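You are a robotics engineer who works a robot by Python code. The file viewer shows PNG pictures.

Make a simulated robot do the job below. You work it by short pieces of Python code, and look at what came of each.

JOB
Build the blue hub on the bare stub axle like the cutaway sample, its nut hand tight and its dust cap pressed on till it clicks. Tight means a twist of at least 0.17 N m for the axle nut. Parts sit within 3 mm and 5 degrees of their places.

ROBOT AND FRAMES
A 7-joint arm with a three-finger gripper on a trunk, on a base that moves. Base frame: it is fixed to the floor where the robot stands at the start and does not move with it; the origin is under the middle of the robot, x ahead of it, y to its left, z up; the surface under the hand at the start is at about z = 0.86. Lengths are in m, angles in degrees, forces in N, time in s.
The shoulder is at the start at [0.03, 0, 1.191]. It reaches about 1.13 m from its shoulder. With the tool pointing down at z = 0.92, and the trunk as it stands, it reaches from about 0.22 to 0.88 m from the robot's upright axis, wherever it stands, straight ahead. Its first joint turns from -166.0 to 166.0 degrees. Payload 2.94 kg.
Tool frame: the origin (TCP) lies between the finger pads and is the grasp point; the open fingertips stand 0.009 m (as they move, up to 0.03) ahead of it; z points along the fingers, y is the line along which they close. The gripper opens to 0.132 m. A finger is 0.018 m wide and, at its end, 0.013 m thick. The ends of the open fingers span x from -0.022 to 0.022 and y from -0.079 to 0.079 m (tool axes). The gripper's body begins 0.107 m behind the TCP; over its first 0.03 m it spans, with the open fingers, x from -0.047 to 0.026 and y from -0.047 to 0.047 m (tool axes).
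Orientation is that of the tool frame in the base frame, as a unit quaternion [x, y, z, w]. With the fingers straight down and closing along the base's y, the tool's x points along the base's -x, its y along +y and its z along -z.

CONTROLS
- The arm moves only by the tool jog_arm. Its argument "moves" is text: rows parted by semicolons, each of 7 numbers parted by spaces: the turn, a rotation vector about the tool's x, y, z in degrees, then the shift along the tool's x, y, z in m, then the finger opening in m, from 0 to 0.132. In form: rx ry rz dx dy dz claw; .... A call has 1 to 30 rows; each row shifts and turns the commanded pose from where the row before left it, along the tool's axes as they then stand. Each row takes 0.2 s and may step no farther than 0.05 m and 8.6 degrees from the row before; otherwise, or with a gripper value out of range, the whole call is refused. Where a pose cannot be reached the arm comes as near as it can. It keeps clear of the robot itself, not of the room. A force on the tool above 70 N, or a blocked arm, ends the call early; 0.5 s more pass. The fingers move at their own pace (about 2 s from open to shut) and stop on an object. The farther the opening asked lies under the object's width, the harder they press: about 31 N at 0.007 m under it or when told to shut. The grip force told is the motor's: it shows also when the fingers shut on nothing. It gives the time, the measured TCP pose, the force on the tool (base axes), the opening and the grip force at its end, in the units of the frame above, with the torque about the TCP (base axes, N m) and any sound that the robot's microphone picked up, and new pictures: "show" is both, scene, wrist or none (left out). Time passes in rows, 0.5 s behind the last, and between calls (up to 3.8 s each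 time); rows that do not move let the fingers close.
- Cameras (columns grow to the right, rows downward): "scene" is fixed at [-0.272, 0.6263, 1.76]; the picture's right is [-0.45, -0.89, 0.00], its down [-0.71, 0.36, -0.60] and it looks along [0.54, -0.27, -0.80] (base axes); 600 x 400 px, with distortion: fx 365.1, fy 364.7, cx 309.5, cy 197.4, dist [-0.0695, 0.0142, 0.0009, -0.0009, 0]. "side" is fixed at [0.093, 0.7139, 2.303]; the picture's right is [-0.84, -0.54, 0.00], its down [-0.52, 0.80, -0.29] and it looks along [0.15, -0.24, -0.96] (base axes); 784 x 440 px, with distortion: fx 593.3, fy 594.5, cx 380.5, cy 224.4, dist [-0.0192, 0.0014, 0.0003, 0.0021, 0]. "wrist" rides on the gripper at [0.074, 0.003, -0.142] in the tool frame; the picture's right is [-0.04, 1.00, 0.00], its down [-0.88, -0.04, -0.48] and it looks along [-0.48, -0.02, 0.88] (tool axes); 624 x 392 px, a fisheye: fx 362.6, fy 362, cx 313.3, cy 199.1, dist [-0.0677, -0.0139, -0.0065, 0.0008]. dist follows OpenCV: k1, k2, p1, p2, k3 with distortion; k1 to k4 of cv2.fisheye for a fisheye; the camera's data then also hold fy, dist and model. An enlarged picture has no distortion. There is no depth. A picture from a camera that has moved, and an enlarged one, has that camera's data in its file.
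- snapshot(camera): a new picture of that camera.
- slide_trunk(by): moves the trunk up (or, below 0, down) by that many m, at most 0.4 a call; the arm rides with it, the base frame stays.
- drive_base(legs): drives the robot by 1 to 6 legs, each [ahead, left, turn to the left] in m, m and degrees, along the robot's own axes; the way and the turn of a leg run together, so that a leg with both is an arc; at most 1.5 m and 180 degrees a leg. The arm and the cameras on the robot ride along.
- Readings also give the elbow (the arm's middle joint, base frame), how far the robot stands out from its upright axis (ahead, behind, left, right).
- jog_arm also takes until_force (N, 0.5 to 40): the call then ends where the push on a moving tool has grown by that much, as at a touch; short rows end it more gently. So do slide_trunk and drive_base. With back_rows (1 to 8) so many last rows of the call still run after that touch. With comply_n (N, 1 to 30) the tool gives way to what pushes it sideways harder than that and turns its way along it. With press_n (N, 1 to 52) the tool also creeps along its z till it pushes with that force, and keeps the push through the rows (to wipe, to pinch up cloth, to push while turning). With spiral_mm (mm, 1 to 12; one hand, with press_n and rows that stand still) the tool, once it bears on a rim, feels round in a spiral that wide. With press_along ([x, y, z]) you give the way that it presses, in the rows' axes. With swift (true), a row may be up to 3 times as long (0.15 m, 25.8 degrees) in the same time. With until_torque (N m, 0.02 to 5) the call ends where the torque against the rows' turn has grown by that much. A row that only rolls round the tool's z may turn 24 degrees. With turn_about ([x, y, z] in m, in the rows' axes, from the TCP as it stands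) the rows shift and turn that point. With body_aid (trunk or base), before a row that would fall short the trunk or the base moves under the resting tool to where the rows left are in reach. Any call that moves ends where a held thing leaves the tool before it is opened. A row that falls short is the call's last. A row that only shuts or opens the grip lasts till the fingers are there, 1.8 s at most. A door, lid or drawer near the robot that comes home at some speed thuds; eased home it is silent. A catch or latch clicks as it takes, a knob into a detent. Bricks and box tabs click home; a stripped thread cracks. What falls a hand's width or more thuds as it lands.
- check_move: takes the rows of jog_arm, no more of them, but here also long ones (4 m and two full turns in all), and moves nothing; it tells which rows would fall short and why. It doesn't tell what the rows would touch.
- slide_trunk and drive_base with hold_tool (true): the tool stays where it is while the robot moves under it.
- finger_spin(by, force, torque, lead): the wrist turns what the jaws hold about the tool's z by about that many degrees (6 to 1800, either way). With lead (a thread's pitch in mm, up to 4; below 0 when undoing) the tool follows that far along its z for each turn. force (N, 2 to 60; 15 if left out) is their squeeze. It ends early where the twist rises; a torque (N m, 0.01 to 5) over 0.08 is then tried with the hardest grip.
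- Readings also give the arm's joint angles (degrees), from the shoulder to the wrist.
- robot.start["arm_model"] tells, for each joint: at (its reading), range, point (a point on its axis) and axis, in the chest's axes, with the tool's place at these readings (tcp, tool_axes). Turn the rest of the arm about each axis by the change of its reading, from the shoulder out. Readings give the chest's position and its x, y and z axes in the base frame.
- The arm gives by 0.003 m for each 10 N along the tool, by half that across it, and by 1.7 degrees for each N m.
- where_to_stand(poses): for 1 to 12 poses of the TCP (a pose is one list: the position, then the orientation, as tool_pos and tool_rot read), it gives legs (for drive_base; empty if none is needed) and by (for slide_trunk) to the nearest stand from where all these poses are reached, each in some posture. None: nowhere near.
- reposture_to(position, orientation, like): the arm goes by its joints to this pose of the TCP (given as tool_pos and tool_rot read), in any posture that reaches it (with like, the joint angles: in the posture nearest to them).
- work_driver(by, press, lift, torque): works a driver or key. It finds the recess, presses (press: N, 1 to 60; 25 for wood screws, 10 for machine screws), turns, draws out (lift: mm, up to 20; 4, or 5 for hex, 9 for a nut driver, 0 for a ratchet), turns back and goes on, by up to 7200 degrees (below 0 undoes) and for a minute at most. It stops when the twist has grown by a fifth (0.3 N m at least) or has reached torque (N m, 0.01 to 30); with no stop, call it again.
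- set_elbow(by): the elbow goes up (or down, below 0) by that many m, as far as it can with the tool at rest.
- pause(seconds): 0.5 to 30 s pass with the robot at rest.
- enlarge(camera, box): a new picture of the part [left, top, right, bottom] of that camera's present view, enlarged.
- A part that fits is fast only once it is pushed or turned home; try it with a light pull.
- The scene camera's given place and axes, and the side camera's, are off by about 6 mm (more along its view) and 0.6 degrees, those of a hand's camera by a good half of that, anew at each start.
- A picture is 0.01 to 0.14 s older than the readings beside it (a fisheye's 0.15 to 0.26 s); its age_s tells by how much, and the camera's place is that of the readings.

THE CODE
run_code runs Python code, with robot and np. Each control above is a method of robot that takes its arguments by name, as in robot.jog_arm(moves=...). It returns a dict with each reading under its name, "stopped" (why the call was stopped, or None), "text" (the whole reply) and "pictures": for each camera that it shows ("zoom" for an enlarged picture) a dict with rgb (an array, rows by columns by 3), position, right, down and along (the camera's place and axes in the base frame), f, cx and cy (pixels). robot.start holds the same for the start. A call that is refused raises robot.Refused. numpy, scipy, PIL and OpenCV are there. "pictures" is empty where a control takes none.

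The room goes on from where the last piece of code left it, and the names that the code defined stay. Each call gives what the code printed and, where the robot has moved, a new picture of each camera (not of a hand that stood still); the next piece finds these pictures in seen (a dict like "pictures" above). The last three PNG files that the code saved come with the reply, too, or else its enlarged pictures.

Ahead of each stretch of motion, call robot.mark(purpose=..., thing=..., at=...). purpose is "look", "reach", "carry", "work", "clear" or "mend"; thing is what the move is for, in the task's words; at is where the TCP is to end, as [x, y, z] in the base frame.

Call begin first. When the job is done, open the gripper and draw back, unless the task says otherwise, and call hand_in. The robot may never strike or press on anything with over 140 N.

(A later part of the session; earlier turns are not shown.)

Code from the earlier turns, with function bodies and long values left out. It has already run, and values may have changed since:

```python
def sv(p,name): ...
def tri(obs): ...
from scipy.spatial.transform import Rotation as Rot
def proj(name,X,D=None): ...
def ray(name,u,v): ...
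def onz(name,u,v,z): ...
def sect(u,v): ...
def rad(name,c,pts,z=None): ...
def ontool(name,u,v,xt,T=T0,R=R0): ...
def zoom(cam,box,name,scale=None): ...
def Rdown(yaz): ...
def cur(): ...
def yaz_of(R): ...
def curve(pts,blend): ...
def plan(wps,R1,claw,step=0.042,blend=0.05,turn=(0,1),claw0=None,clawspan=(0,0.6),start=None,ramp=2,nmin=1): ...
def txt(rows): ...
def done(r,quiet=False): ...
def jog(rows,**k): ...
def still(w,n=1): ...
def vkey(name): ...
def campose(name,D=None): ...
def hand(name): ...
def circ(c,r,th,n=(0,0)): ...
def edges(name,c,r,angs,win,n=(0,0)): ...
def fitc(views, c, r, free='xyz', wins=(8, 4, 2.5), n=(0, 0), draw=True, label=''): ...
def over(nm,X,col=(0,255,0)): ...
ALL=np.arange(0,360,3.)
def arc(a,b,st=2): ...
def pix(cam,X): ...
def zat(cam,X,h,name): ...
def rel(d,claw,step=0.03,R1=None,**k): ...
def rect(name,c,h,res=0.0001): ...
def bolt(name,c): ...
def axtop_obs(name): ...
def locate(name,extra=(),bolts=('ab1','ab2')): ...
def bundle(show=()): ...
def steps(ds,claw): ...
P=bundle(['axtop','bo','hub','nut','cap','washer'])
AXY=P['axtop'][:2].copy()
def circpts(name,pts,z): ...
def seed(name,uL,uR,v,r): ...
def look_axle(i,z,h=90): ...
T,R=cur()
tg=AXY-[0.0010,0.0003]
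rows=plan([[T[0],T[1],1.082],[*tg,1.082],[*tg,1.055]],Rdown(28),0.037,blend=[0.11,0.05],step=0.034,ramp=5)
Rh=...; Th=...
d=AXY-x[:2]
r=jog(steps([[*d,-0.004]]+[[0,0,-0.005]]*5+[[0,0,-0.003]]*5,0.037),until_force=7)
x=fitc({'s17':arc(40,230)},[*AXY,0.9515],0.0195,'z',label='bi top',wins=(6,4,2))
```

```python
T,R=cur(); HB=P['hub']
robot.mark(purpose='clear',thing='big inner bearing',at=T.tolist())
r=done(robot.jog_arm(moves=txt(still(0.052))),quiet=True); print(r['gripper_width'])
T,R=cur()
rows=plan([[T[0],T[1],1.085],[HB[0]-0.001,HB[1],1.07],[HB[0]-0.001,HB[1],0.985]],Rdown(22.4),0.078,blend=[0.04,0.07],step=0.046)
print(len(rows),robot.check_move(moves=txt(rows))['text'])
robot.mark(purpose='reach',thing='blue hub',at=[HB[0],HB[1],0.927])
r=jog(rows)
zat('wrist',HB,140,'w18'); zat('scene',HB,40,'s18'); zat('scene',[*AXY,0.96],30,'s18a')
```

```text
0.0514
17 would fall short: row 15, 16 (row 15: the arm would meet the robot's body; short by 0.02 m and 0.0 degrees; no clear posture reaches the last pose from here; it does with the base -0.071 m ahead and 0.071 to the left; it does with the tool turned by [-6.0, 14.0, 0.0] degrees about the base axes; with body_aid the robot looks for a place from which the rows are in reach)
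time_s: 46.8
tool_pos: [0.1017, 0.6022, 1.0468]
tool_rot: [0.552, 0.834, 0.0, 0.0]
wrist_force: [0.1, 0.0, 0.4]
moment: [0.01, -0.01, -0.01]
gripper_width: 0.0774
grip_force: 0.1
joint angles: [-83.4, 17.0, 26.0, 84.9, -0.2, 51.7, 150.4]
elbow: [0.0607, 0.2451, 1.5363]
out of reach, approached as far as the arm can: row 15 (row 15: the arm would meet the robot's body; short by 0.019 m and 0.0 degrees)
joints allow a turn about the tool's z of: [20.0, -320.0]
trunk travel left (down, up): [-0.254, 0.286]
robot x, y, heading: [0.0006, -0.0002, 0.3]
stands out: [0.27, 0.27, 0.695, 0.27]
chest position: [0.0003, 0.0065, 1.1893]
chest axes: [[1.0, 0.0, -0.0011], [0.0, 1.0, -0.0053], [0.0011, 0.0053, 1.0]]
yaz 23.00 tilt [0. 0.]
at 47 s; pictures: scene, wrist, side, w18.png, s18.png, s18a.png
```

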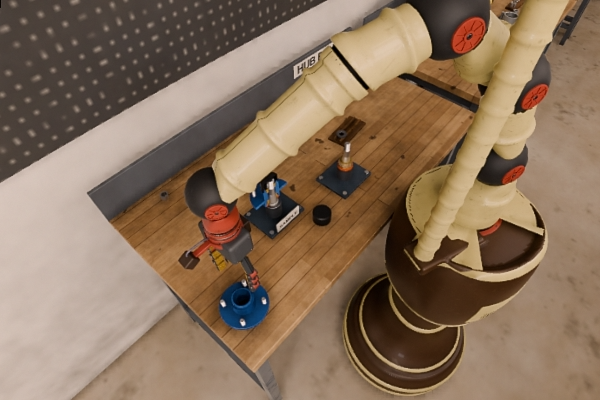

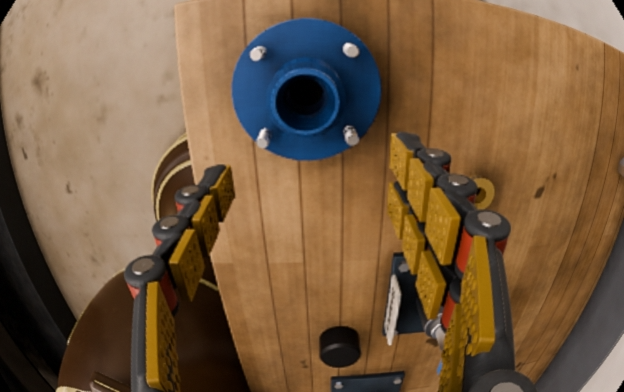

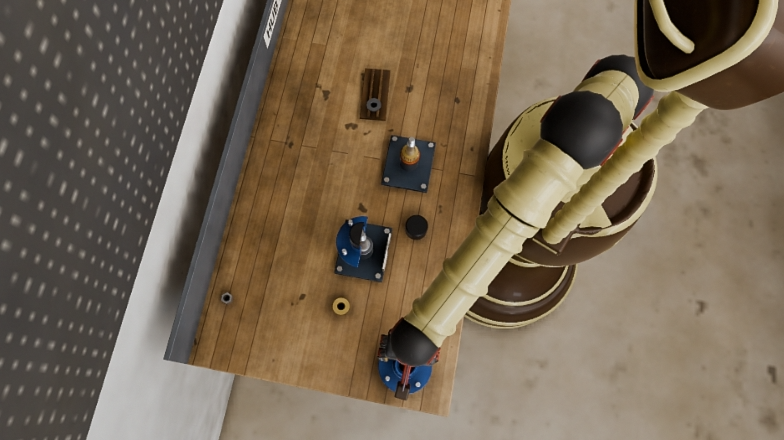

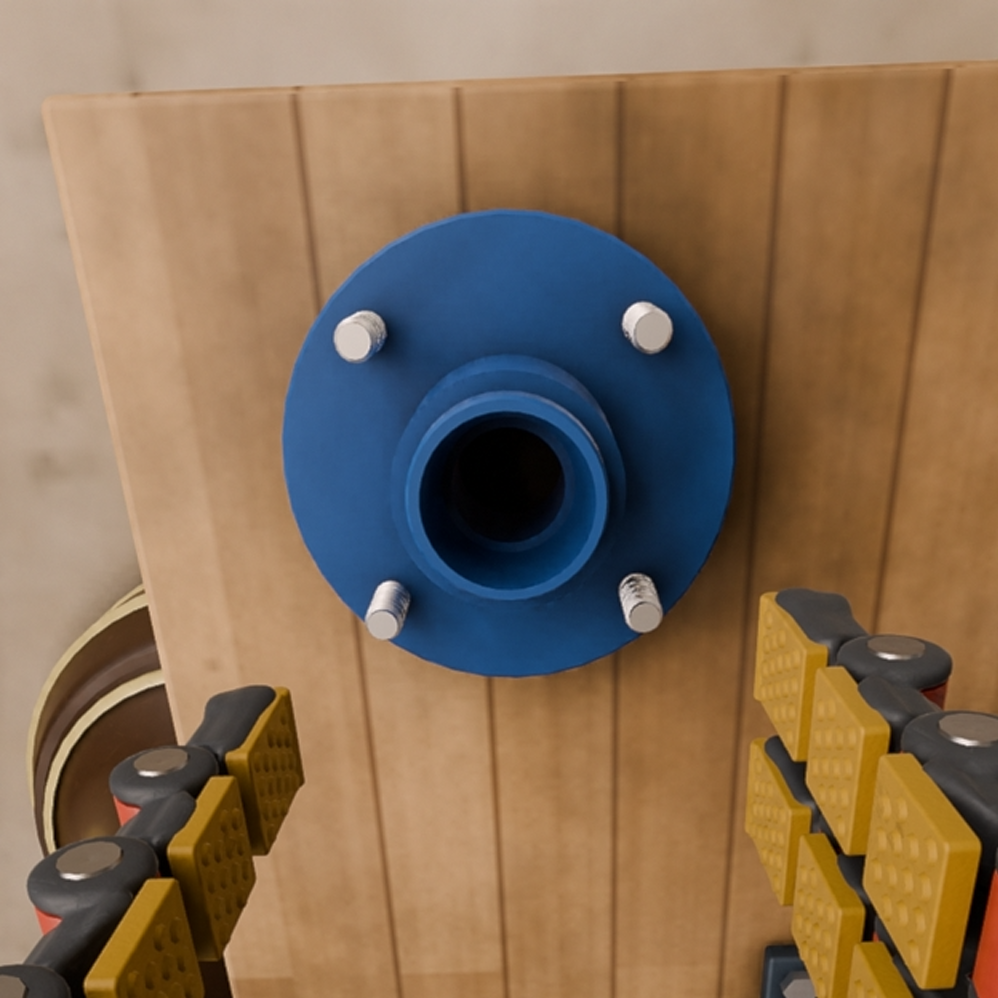

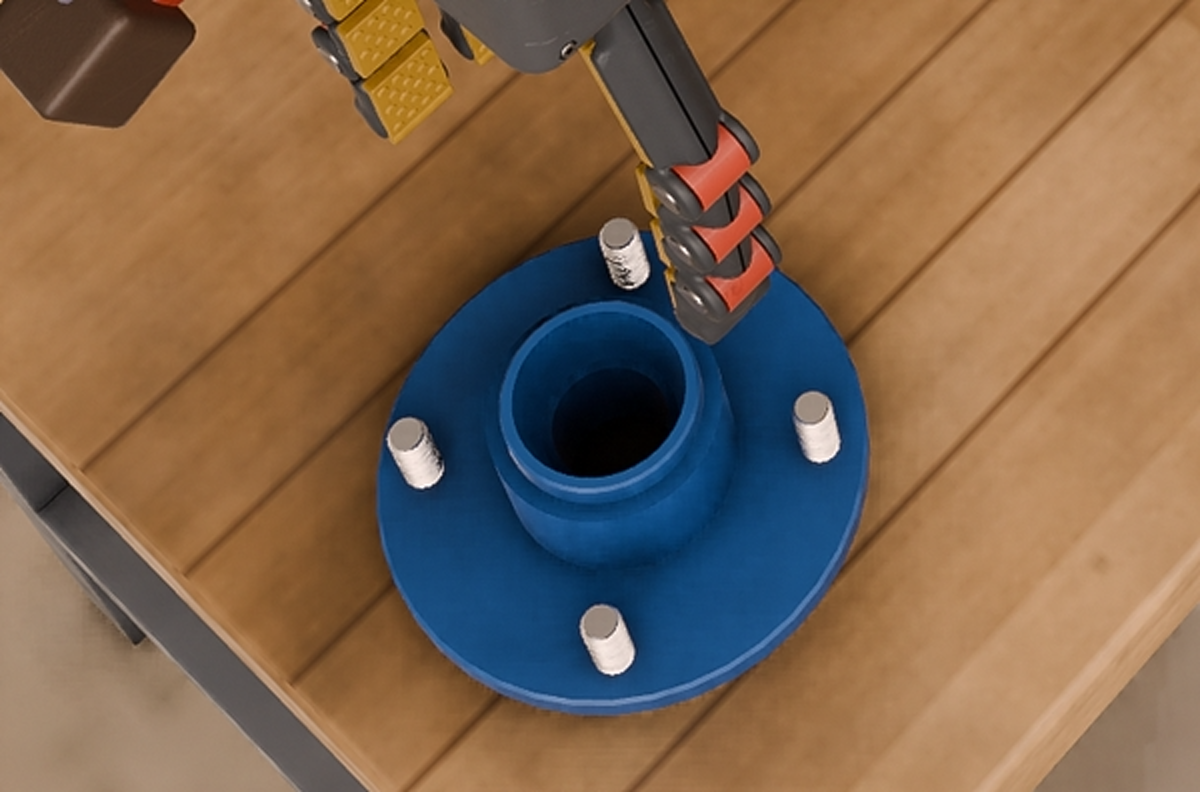

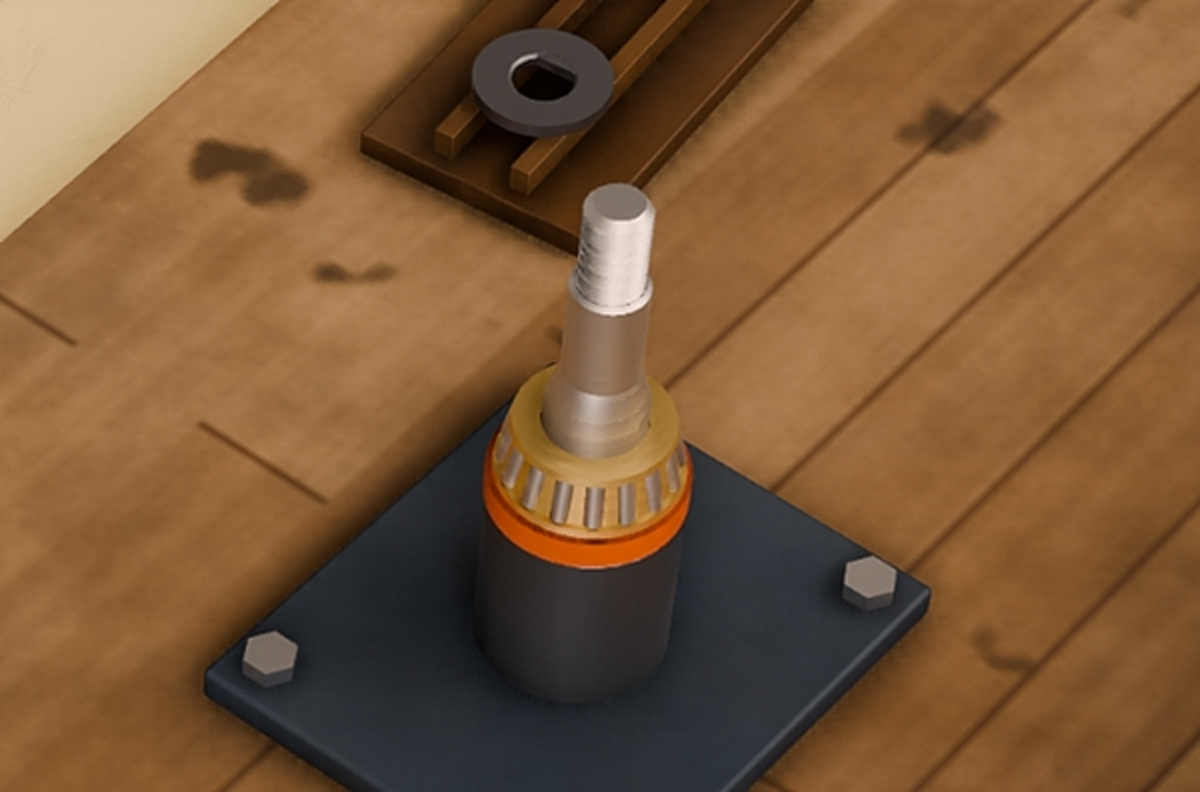

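```python
def pose(p,y): return [float(v) for v in p]+Rot.from_matrix(Rdown(y)).as_quat().tolist()
NT=P['nut']
PS={'hub':pose([HB[0],HB[1],0.927],22.4),'hubup':pose([HB[0],HB[1],1.0],22.4),'axle':pose([*AXY,0.985],22.4),'axleup':pose([*AXY,1.11],22.4),'bo':pose([*P['bo'][:2],0.895],22.4),'washer':pose([*P['washer'][:2],0.905],28),'nut':pose([NT[0],NT[1],0.893],30),'nutup':pose([NT[0],NT[1],0.97],30),'cap':pose([*P['cap'][:2],0.9],22)}
for k,v in PS.items(): print(k,robot.where_to_stand(poses=[v])['text'].replace('\n',' | '))
print('all',robot.where_to_stand(poses=list(PS.values()))['text'])
nb=np.array([np.cos(np.radians(22.4)),np.sin(np.radians(22.4)),0])
print('bench corner',onz('w18',46,98,0.867),onz('w18',46,98,0.867)@nb, onz('w18',230,990,0.867)@nb)
print('backsplash foot',onz('d_nut',484,0,0.867)@nb,onz('d_nut',289,707,0.867)@nb,'nut',NT@nb)
zoom('side',[430,60,720,345],'d_rob'); zoom('scene',[320,130,580,400],'s_rob')
```

```text
hub legs: [[-0.075, 0.0, 0.0]] | by: 0.0
hubup legs: [[-0.075, 0.0, 0.0]] | by: 0.0
axle legs: [] | by: 0.0
axleup legs: [] | by: 0.0
bo legs: [] | by: 0.0
washer legs: [] | by: 0.0
nut legs: [[0.0, 0.225, 0.0]] | by: 0.2
nutup legs: [[0.0, 0.225, 0.0]] | by: 0.2
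cap legs: [] | by: 0.0
all legs: [[0.0, 0.225, 0.0]]
by: 0.2
bench corner [-0.0502  0.6574  0.867 ] 0.20409136424850313 0.20215810585231409
backsplash foot 0.8273429513839086 0.8267636743611155 nut 0.7722347775151495
at 47 s; pictures: scene, wrist, side, d_rob.png, s_rob.png
```

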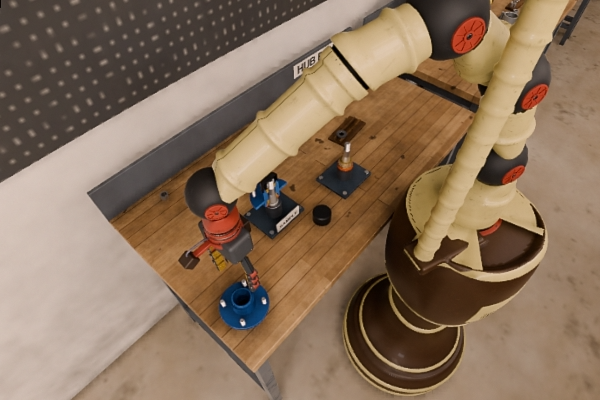

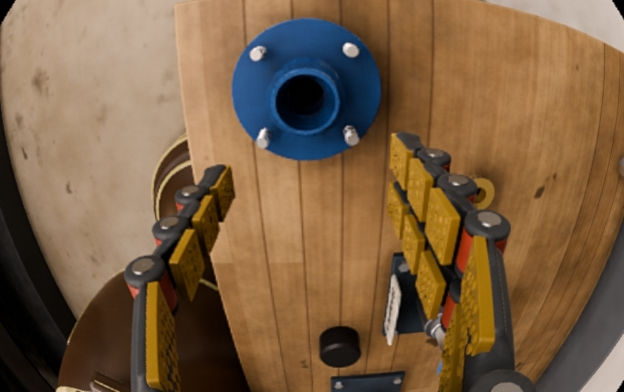

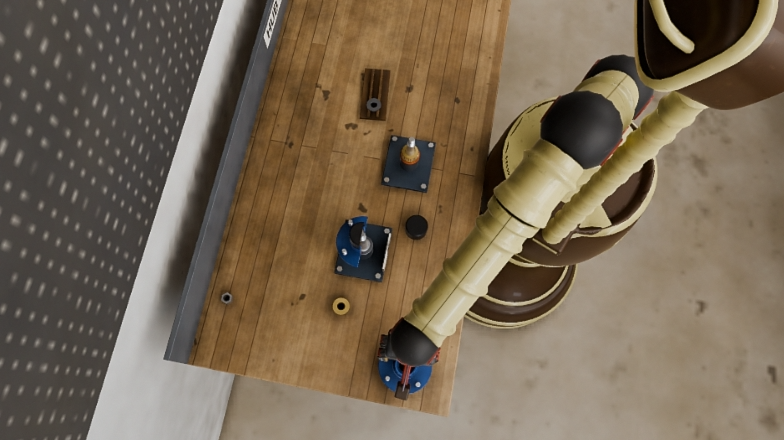

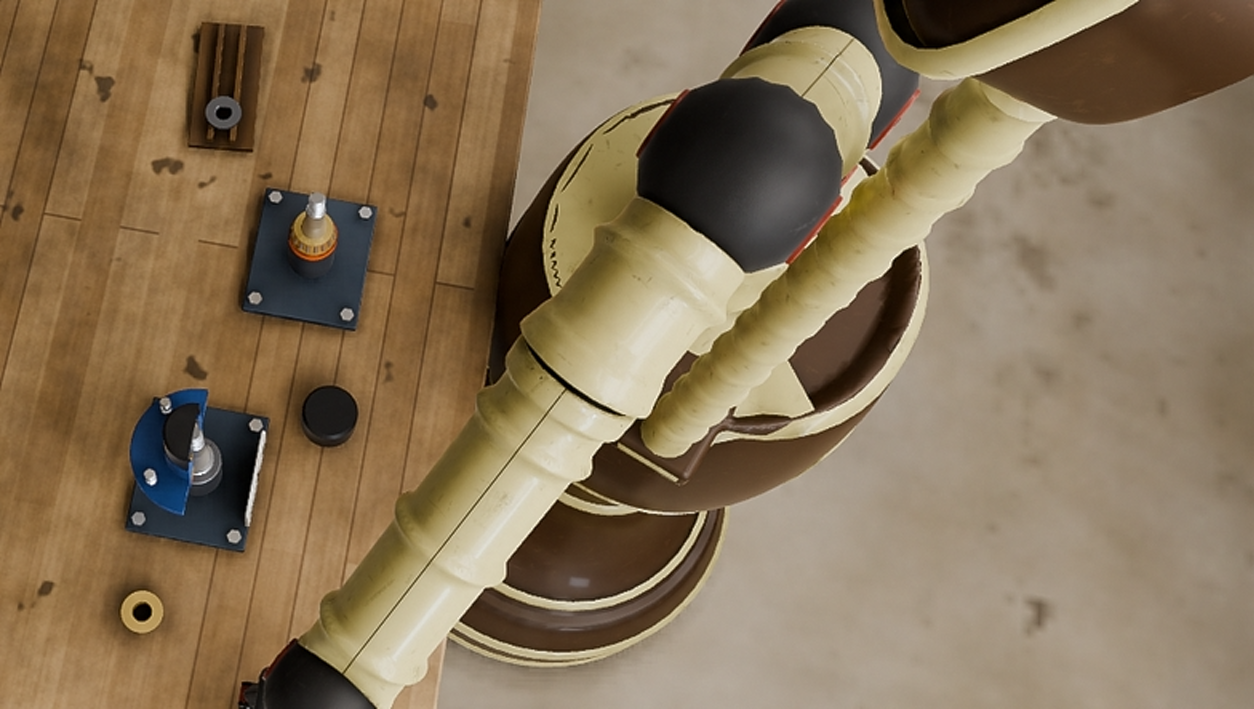

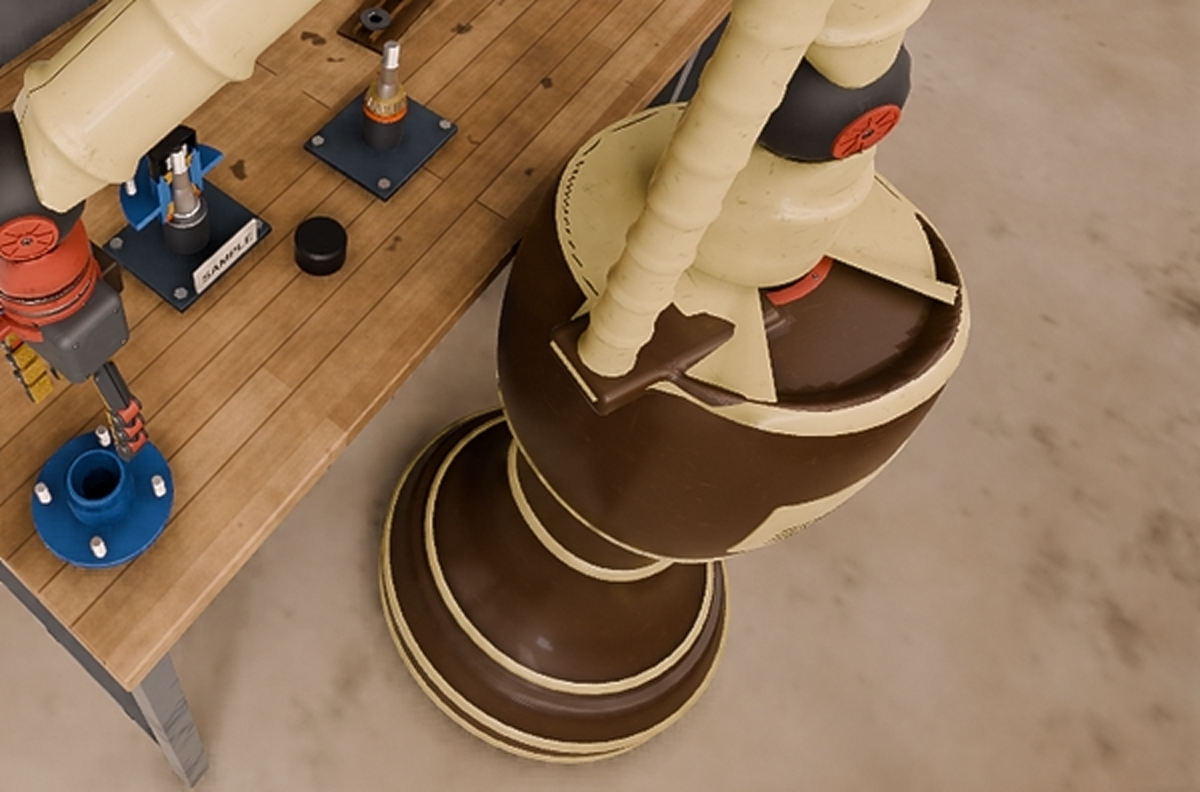

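```python
robot.mark(purpose='reach',thing='blue hub',at=[HB[0],HB[1],0.927])
r=done(robot.drive_base(legs=[[-0.088,0.180,0]],hold_tool=True))
for k,v in PS.items(): print(k,robot.where_to_stand(poses=[v])['text'].replace('\n',' | '))
zat('wrist',HB,110,'w19'); zat('scene',HB+[0,0,0.05],50,'s19')
for k in ('st1','st2','st3','st4'): print(k,proj('w19',P[k]),proj('w18',P[k]))
```

```text
time_s: 51.3
tool_pos: [0.1021, 0.6041, 1.0468]
tool_rot: [0.552, 0.834, 0.0, -0.001]
wrist_force: [-0.2, -0.3, -0.4]
moment: [0.01, 0.0, -0.01]
gripper_width: 0.0774
grip_force: 0.0
joint angles: [-69.4, -3.1, 32.0, 107.9, -0.1, 42.9, 136.4]
elbow: [-0.0108, 0.3069, 1.5899]
trunk travel left (down, up): [-0.254, 0.286]
robot x, y, heading: [-0.085, 0.1824, 0.3]
stands out: [0.27, 0.299, 0.514, 0.27]
chest position: [-0.0859, 0.1865, 1.1893]
chest axes: [[1.0, -0.0001, -0.0014], [0.0001, 1.0, -0.0038], [0.0014, 0.0038, 1.0]]
yaz 23.00 tilt [-0.0955  0.0632]
hub legs: [] | by: 0.0
hubup legs: [] | by: 0.0
axle legs: [] | by: 0.0
axleup legs: [] | by: 0.0
bo legs: [] | by: 0.0
washer legs: [] | by: 0.0
nut legs: [[0.075, 0.075, 0.0]] | by: 0.2
nutup legs: [[0.075, 0.075, 0.0]] | by: 0.2
cap legs: [] | by: 0.0
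st1 [690.3525 710.2818] [643.7798 622.5741]
st2 [346.6573 720.0174] [382.4524 630.2445]
st3 [309.3123 349.3984] [353.9189 347.9064]
st4 [699.7364 337.1227] [650.9132 338.4416]
at 51 s; pictures: scene, wrist, side, w19.png, s19.png
```

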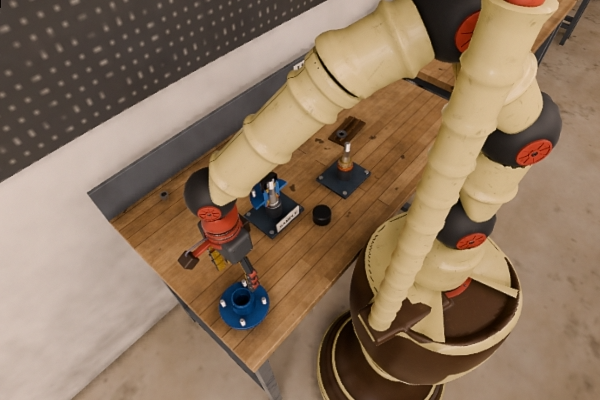

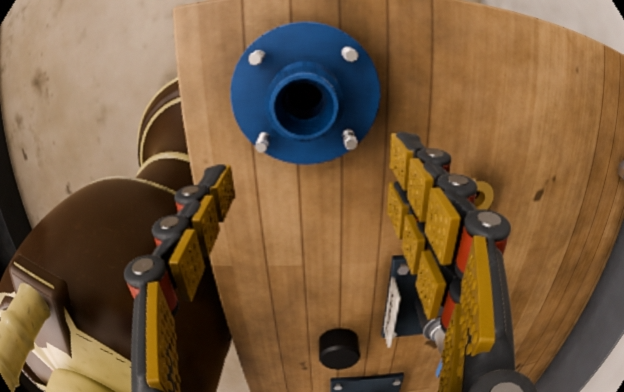

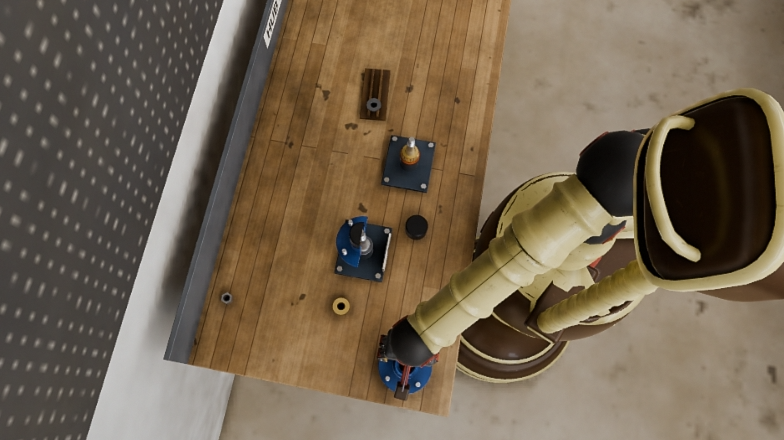

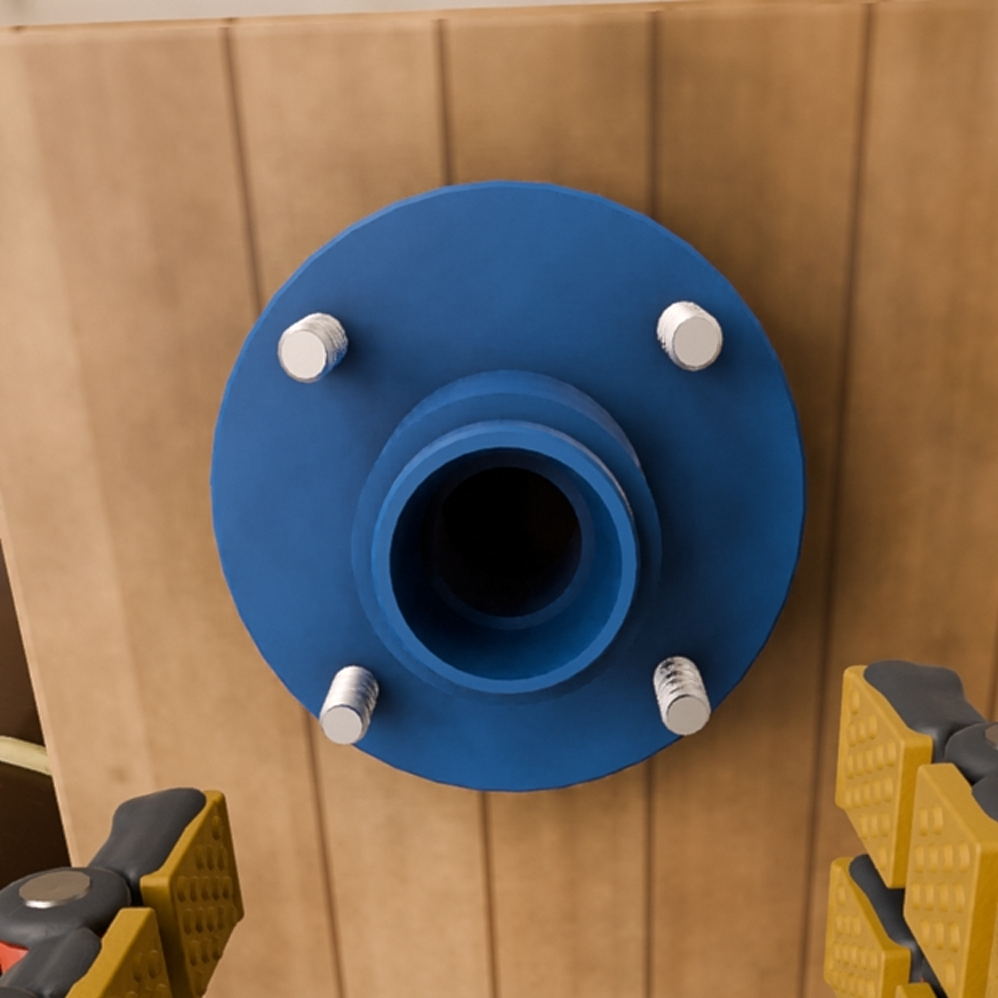

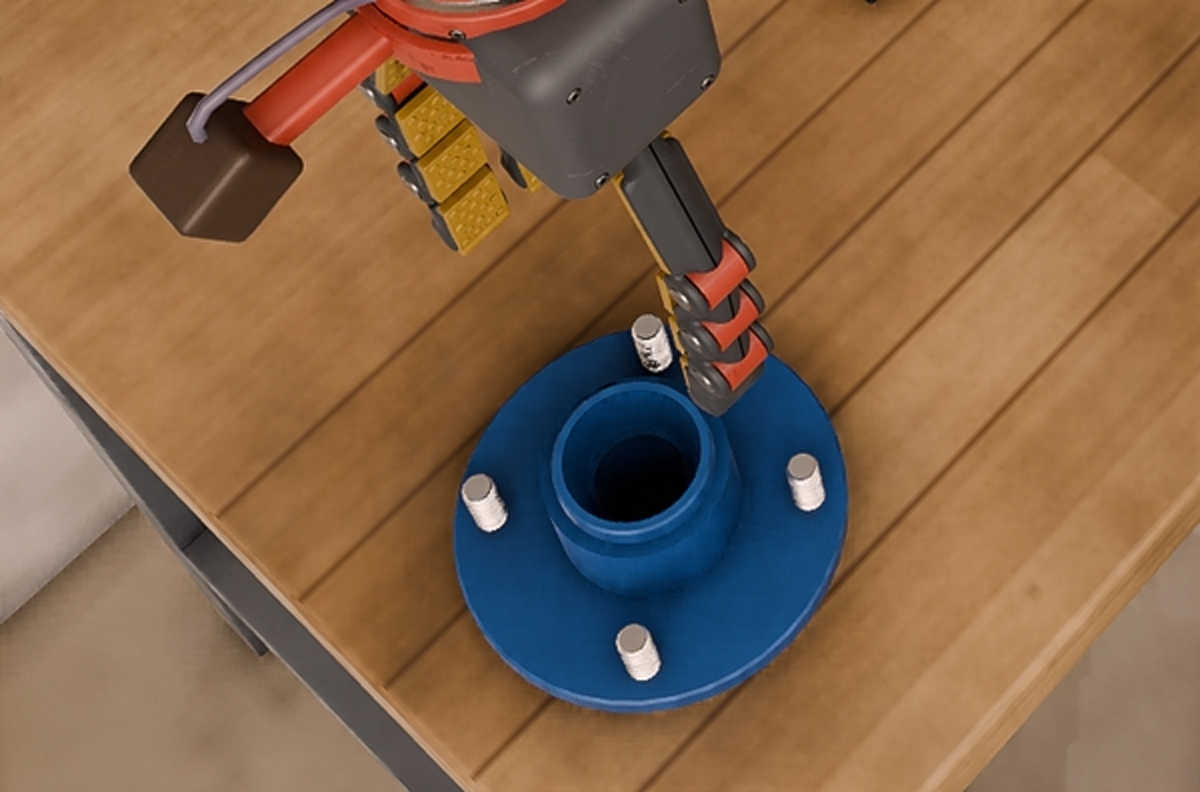

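```python
def longrows(wps):
    p,Q=cur(); out=[]
    for w,y in wps:
        Q2=Rdown(y); out.append(list(np.degrees(Rot.from_matrix(Q.T@Q2).as_rotvec()))+list(Q.T@(np.array(w)-p))+[0.05]); p,Q=np.array(w),Q2
    return txt(out)
print('nut',robot.check_move(moves=longrows([([NT[0],NT[1],1.05],30),([NT[0],NT[1],0.89],30)]))['text'])
def safe(rows,**k):
    t=robot.check_move(moves=txt(rows))['text']
    assert t.startswith('every row'),t
    return jog(rows,**k)
locate('w19',[('w19',P[k],np.array(uv)) for k,uv in dict(st1=(687.5,714.5),st2=(343,724),st3=(303,356),st4=(696,342)).items()],bolts=())
Th,Rh=hand('w19'); T,R=cur(); HC=np.mean([P[k] for k in ('st1','st2','st3','st4')],0); print(Th,HC,yaz_of(Rh))
d=np.r_[HC[:2]-Th[:2],0.927-Th[2]]
r=safe(plan([T+[d[0],d[1],-0.05],T+d],Rdown(22.4),0.078,blend=0.025,step=0.03))
zat('wrist',HB,150,'w20'); zat('scene',HB,40,'s20')
Th,Rh=hand('w20')
x=fitc({'w20':ALL},HB,0.021,'xyz',label='hub bore',wins=(14,8,4,2)); print(Rh.T@(x[:3]-Th),Th)
```

```text
nut every row is in reach
view [ 0.6805 -0.9288  0.2091] [ 0.0137 -0.0017  0.0906] [-0.7  0.3 -0.1  1.1  1.6 -1.2 -0.8 -0.1]
[0.1029 0.6045 1.0473] [0.0933 0.6163 0.9228] 23.127115932908698
time_s: 53.6
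tool_pos: [0.0915, 0.6147, 0.9277]
tool_rot: [0.554, 0.832, 0.002, 0.002]
wrist_force: [0.0, 0.4, -0.2]
moment: [0.02, 0.0, -0.04]
gripper_width: 0.0774
grip_force: 0.0
joint angles: [-71.1, 6.5, 39.3, 105.1, -0.5, 28.8, 138.9]
elbow: [0.0138, 0.3872, 1.5387]
joints allow a turn about the tool's z of: [30.0, -310.0]
trunk travel left (down, up): [-0.254, 0.286]
robot x, y, heading: [-0.0849, 0.1822, 0.3]
stands out: [0.27, 0.299, 0.526, 0.27]
chest position: [-0.0854, 0.1869, 1.1893]
chest axes: [[1.0, -0.0001, -0.0017], [0.0001, 1.0, -0.0042], [0.0017, 0.0042, 1.0]]
yaz 22.68 tilt [0.3179 0.0638]
hub bore c [0.0927 0.6161 0.9406] dia 42.00 tilt [0. 0.] medres 0.19 inl 120/120
[ 0.0019  0.0004 -0.0108] [0.0931 0.6142 0.9298]
at 54 s; pictures: scene, wrist, side, s20.png, w20.png
```

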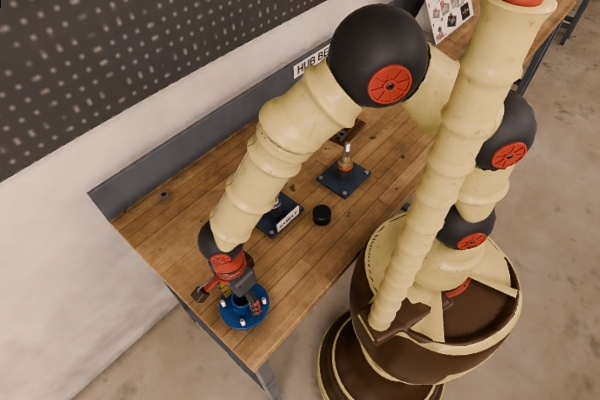

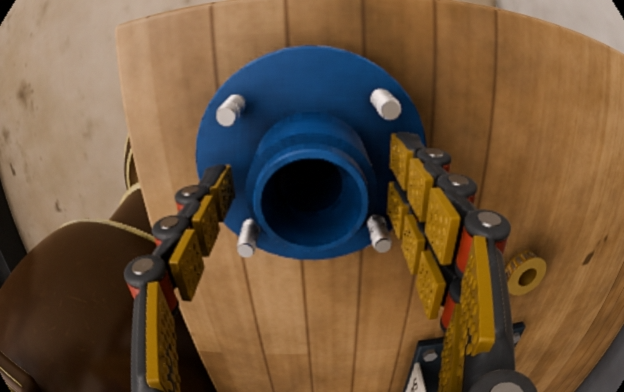

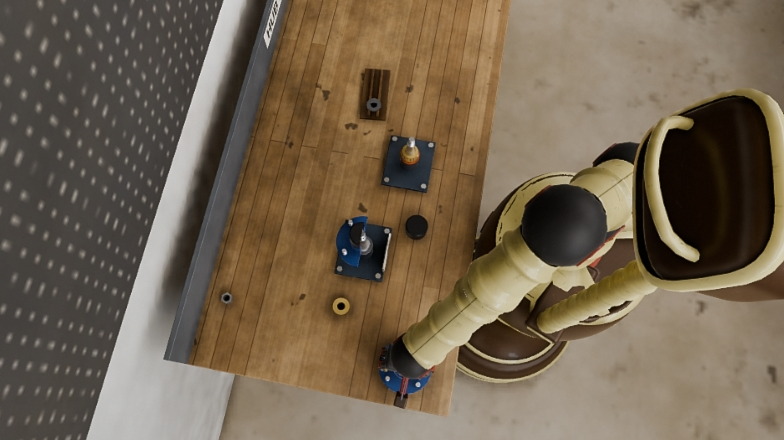

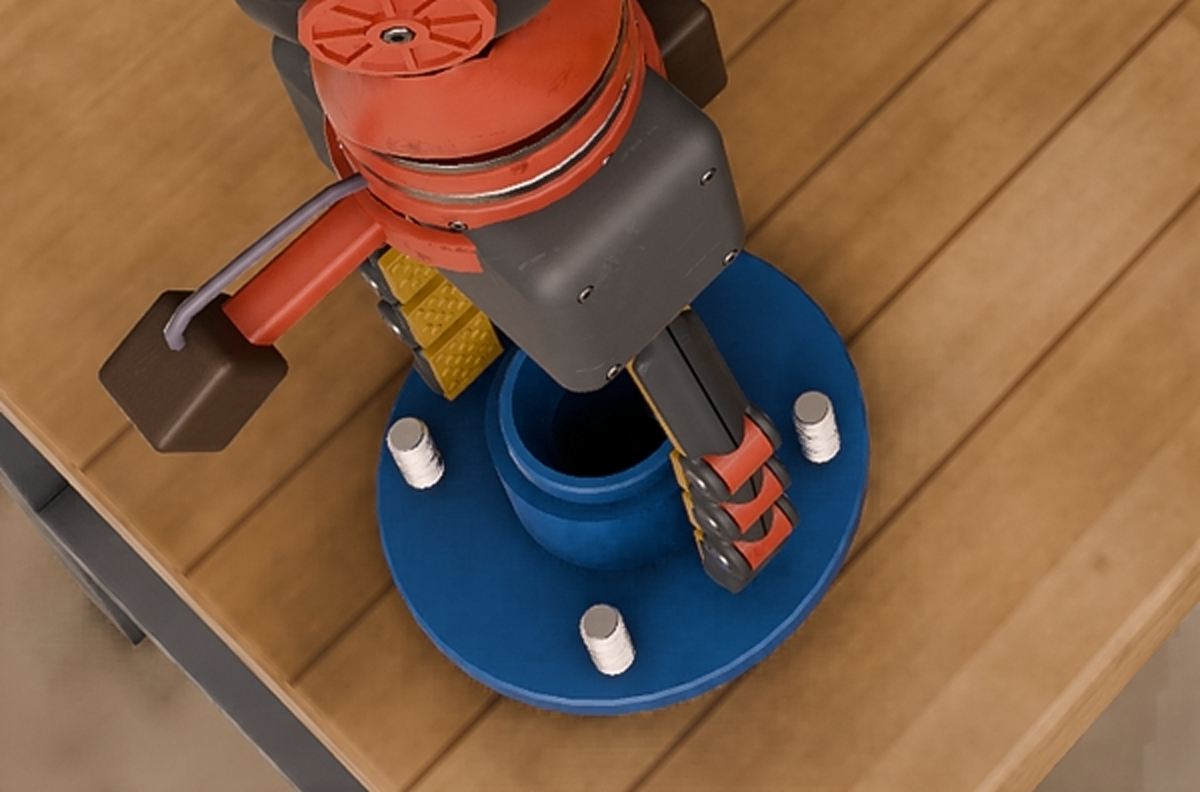

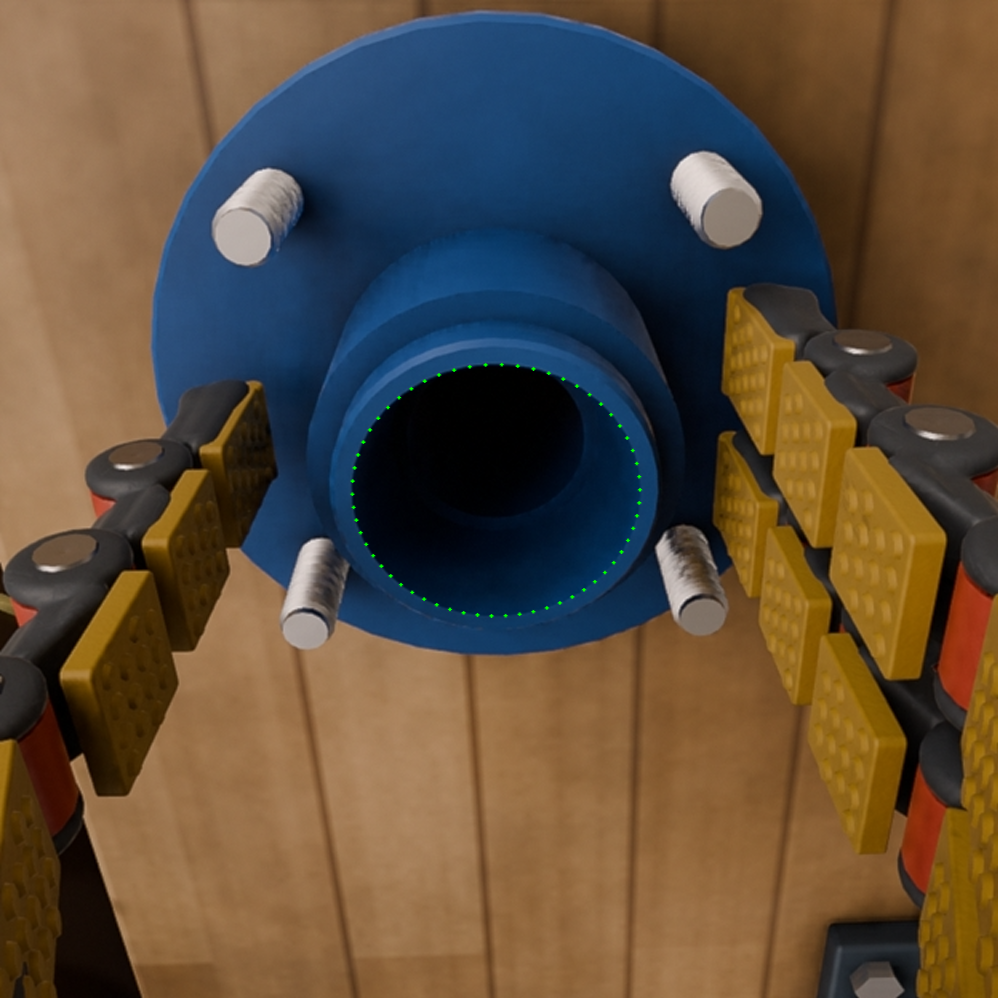

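```python
r=jog([[0,0,0,0.0018,0,0.002,0.078]]+still(0.046,2))
zat('wrist',HB,150,'w21'); Th,Rh=hand('w21')
x=fitc({'w21':ALL},HB,0.021,'xyz',label='hub bore',wins=(14,8,4,2),draw=False); h0=Rh.T@(x[:3]-Th); print(h0)
robot.mark(purpose='carry',thing='blue hub',at=[*AXY,0.988])
r=jog([[0,0,0,0,0,-d,0.046] for d in (0.002,0.004,0.006,0.006)])
zat('wrist',HB+[0,0,.015],150,'w22'); Th,Rh=hand('w22')
x=fitc({'w22':ALL},Th+Rh@h0,0.021,'xyz',label='hub bore',wins=(14,8,4,2)); print(Rh.T@(x[:3]-Th),Th)
```

```text
time_s: 55.1
tool_pos: [0.092, 0.6174, 0.9257]
tool_rot: [0.554, 0.832, 0.001, 0.002]
wrist_force: [0.2, -0.8, -0.2]
mean force: [-0.67, -0.47, 0.46]
moment: [0.03, -0.01, -0.02]
gripper_width: 0.0571
grip_force: 31.1
joint angles: [-71.2, 6.9, 39.2, 104.7, -0.4, 28.8, 139.0]
elbow: [0.0116, 0.3859, 1.5378]
joints allow a turn about the tool's z of: [30.0, -310.0]
trunk travel left (down, up): [-0.254, 0.286]
robot x, y, heading: [-0.0849, 0.1822, 0.3]
stands out: [0.27, 0.299, 0.528, 0.27]
chest position: [-0.0856, 0.1867, 1.1893]
chest axes: [[1.0, -0.0001, -0.0015], [0.0001, 1.0, -0.0041], [0.0015, 0.0041, 1.0]]
yaz 22.68 tilt [ 0.2544 -0.0317]
hub bore c [0.0932 0.6164 0.9398] dia 42.00 tilt [0. 0.] medres 0.02 inl 120/120
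[-0.0007  0.0003 -0.0125]
time_s: 56.6
tool_pos: [0.0924, 0.6168, 0.9437]
tool_rot: [0.556, 0.831, 0.0, 0.002]
wrist_force: [-0.9, -0.5, -12.0]
moment: [0.0, 0.01, -0.04]
gripper_width: 0.0571
grip_force: 30.8
joint angles: [-71.1, 5.3, 38.2, 105.4, -0.3, 30.7, 138.8]
elbow: [0.0085, 0.376, 1.5487]
joints allow a turn about the tool's z of: [30.0, -310.0]
trunk travel left (down, up): [-0.254, 0.286]
robot x, y, heading: [-0.0849, 0.1822, 0.3]
stands out: [0.27, 0.299, 0.528, 0.27]
chest position: [-0.0855, 0.1888, 1.19]
chest axes: [[1.0, -0.0001, -0.0021], [0.0001, 1.0, -0.0051], [0.0021, 0.0051, 1.0]]
yaz 22.43 tilt [ 0.1905 -0.1275]
hub bore c [0.0943 0.6175 0.956 ] dia 42.00 tilt [0. 0.] medres 0.01 inl 120/120
[-0.0007  0.0003 -0.0125] [0.0938 0.618  0.9435]
at 57 s; pictures: scene, wrist, side, w21.png, w22.png
```

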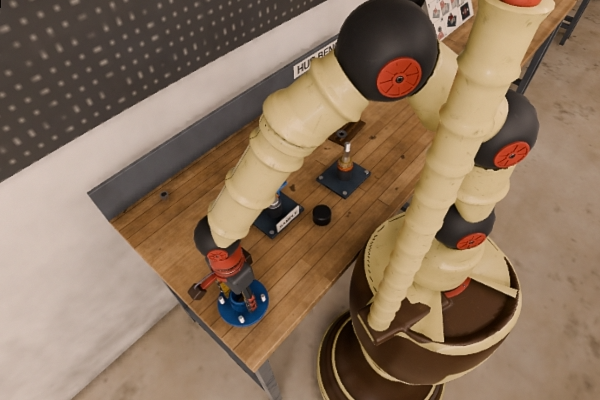

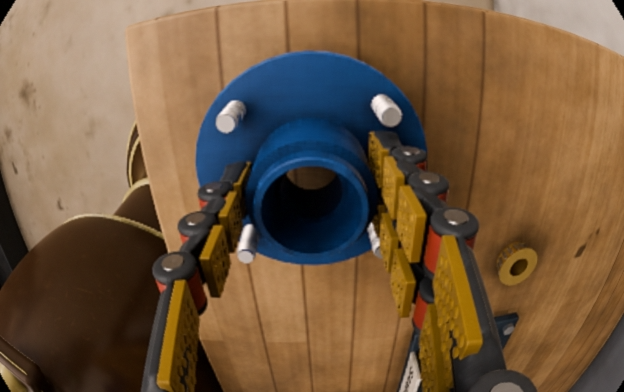

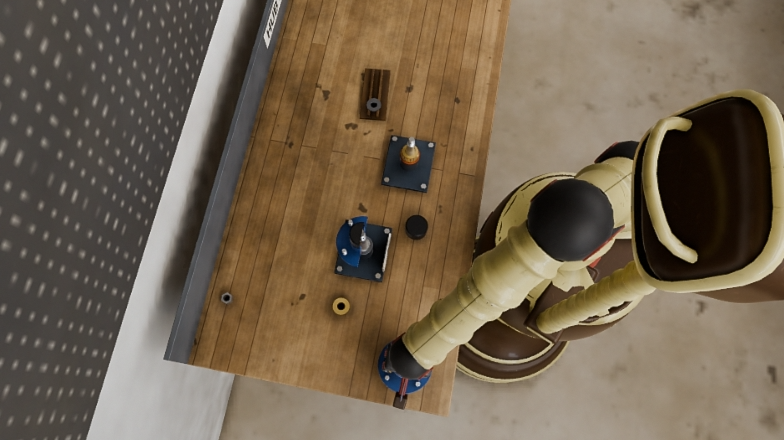

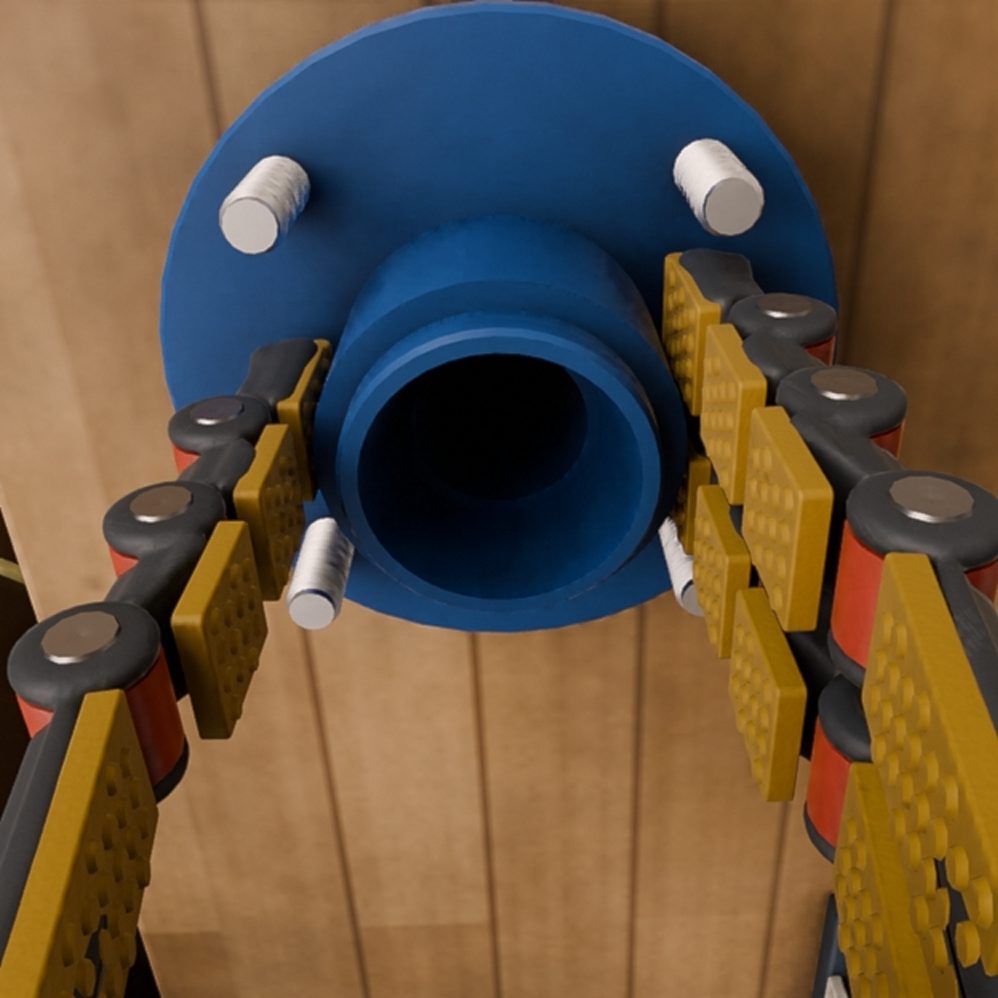

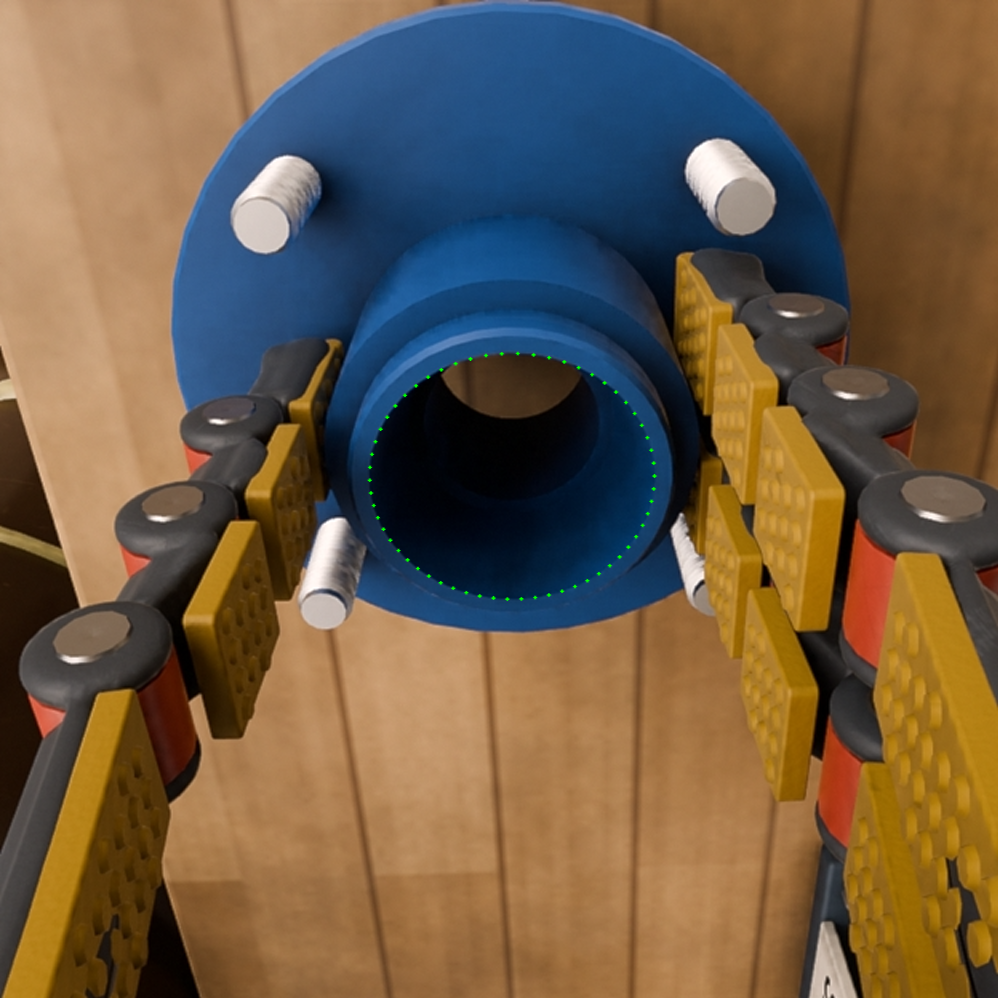

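```python
T,R=cur(); tg=AXY-[0.0016,0.0]
rows=plan([[T[0],T[1],1.112],[*tg,1.112],[*tg,1.094]],Rdown(22.4),0.046,blend=[0.11,0.05],step=0.034,ramp=5)
r=safe(rows)
if not r['stopped']:
    zat('scene',[*AXY,1.04],42,'s23'); zat('side',[*AXY,1.04],50,'d23'); zoom('wrist',[165,40,465,340],'w23')
    Th,Rh=hand('w23')
    x=fitc({'w23':ALL},Th+Rh@h0,0.021,'xyz',label='hub bore',wins=(14,8,4,2),draw=False); print(Rh.T@(x[:3]-Th),Th)
    xf=fitc({'s23':arc(20,280),'d23':arc(0,230)},x[:3]-[0,0,0.0415],0.0617,'xy',label='flange',wins=(10,6,4),draw=False)
```

```text
time_s: 61.9
tool_pos: [0.3569, 0.1782, 1.0924]
tool_rot: [0.555, 0.832, 0.001, -0.001]
wrist_force: [0.8, -0.6, -12.7]
moment: [0.0, 0.01, 0.05]
gripper_width: 0.0571
grip_force: 30.6
joint angles: [0.8, -10.1, 29.7, 112.2, 0.2, 48.0, 66.5]
elbow: [0.0155, 0.1811, 1.6086]
joints allow a turn about the tool's z of: [100.0, -240.0]
trunk travel left (down, up): [-0.254, 0.286]
robot x, y, heading: [-0.0849, 0.1822, 0.3]
stands out: [0.499, 0.299, 0.305, 0.27]
chest position: [-0.0823, 0.1826, 1.1884]
chest axes: [[1.0, -0.0001, -0.004], [0.0001, 1.0, -0.0009], [0.004, 0.0009, 1.0]]
yaz 22.59 tilt [-0.0317  0.1589]
hub bore c [0.3602 0.1774 1.1058] dia 42.00 tilt [0. 0.] medres 0.19 inl 117/119
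[-0.0007  0.0003 -0.0125] [0.3596 0.1779 1.0933]
flange c [0.3608 0.1768 1.0643] dia 123.40 tilt [0. 0.] medres 0.80 inl 132/220
at 62 s; pictures: scene, wrist, side, s23.png, d23.png, w23.png
```

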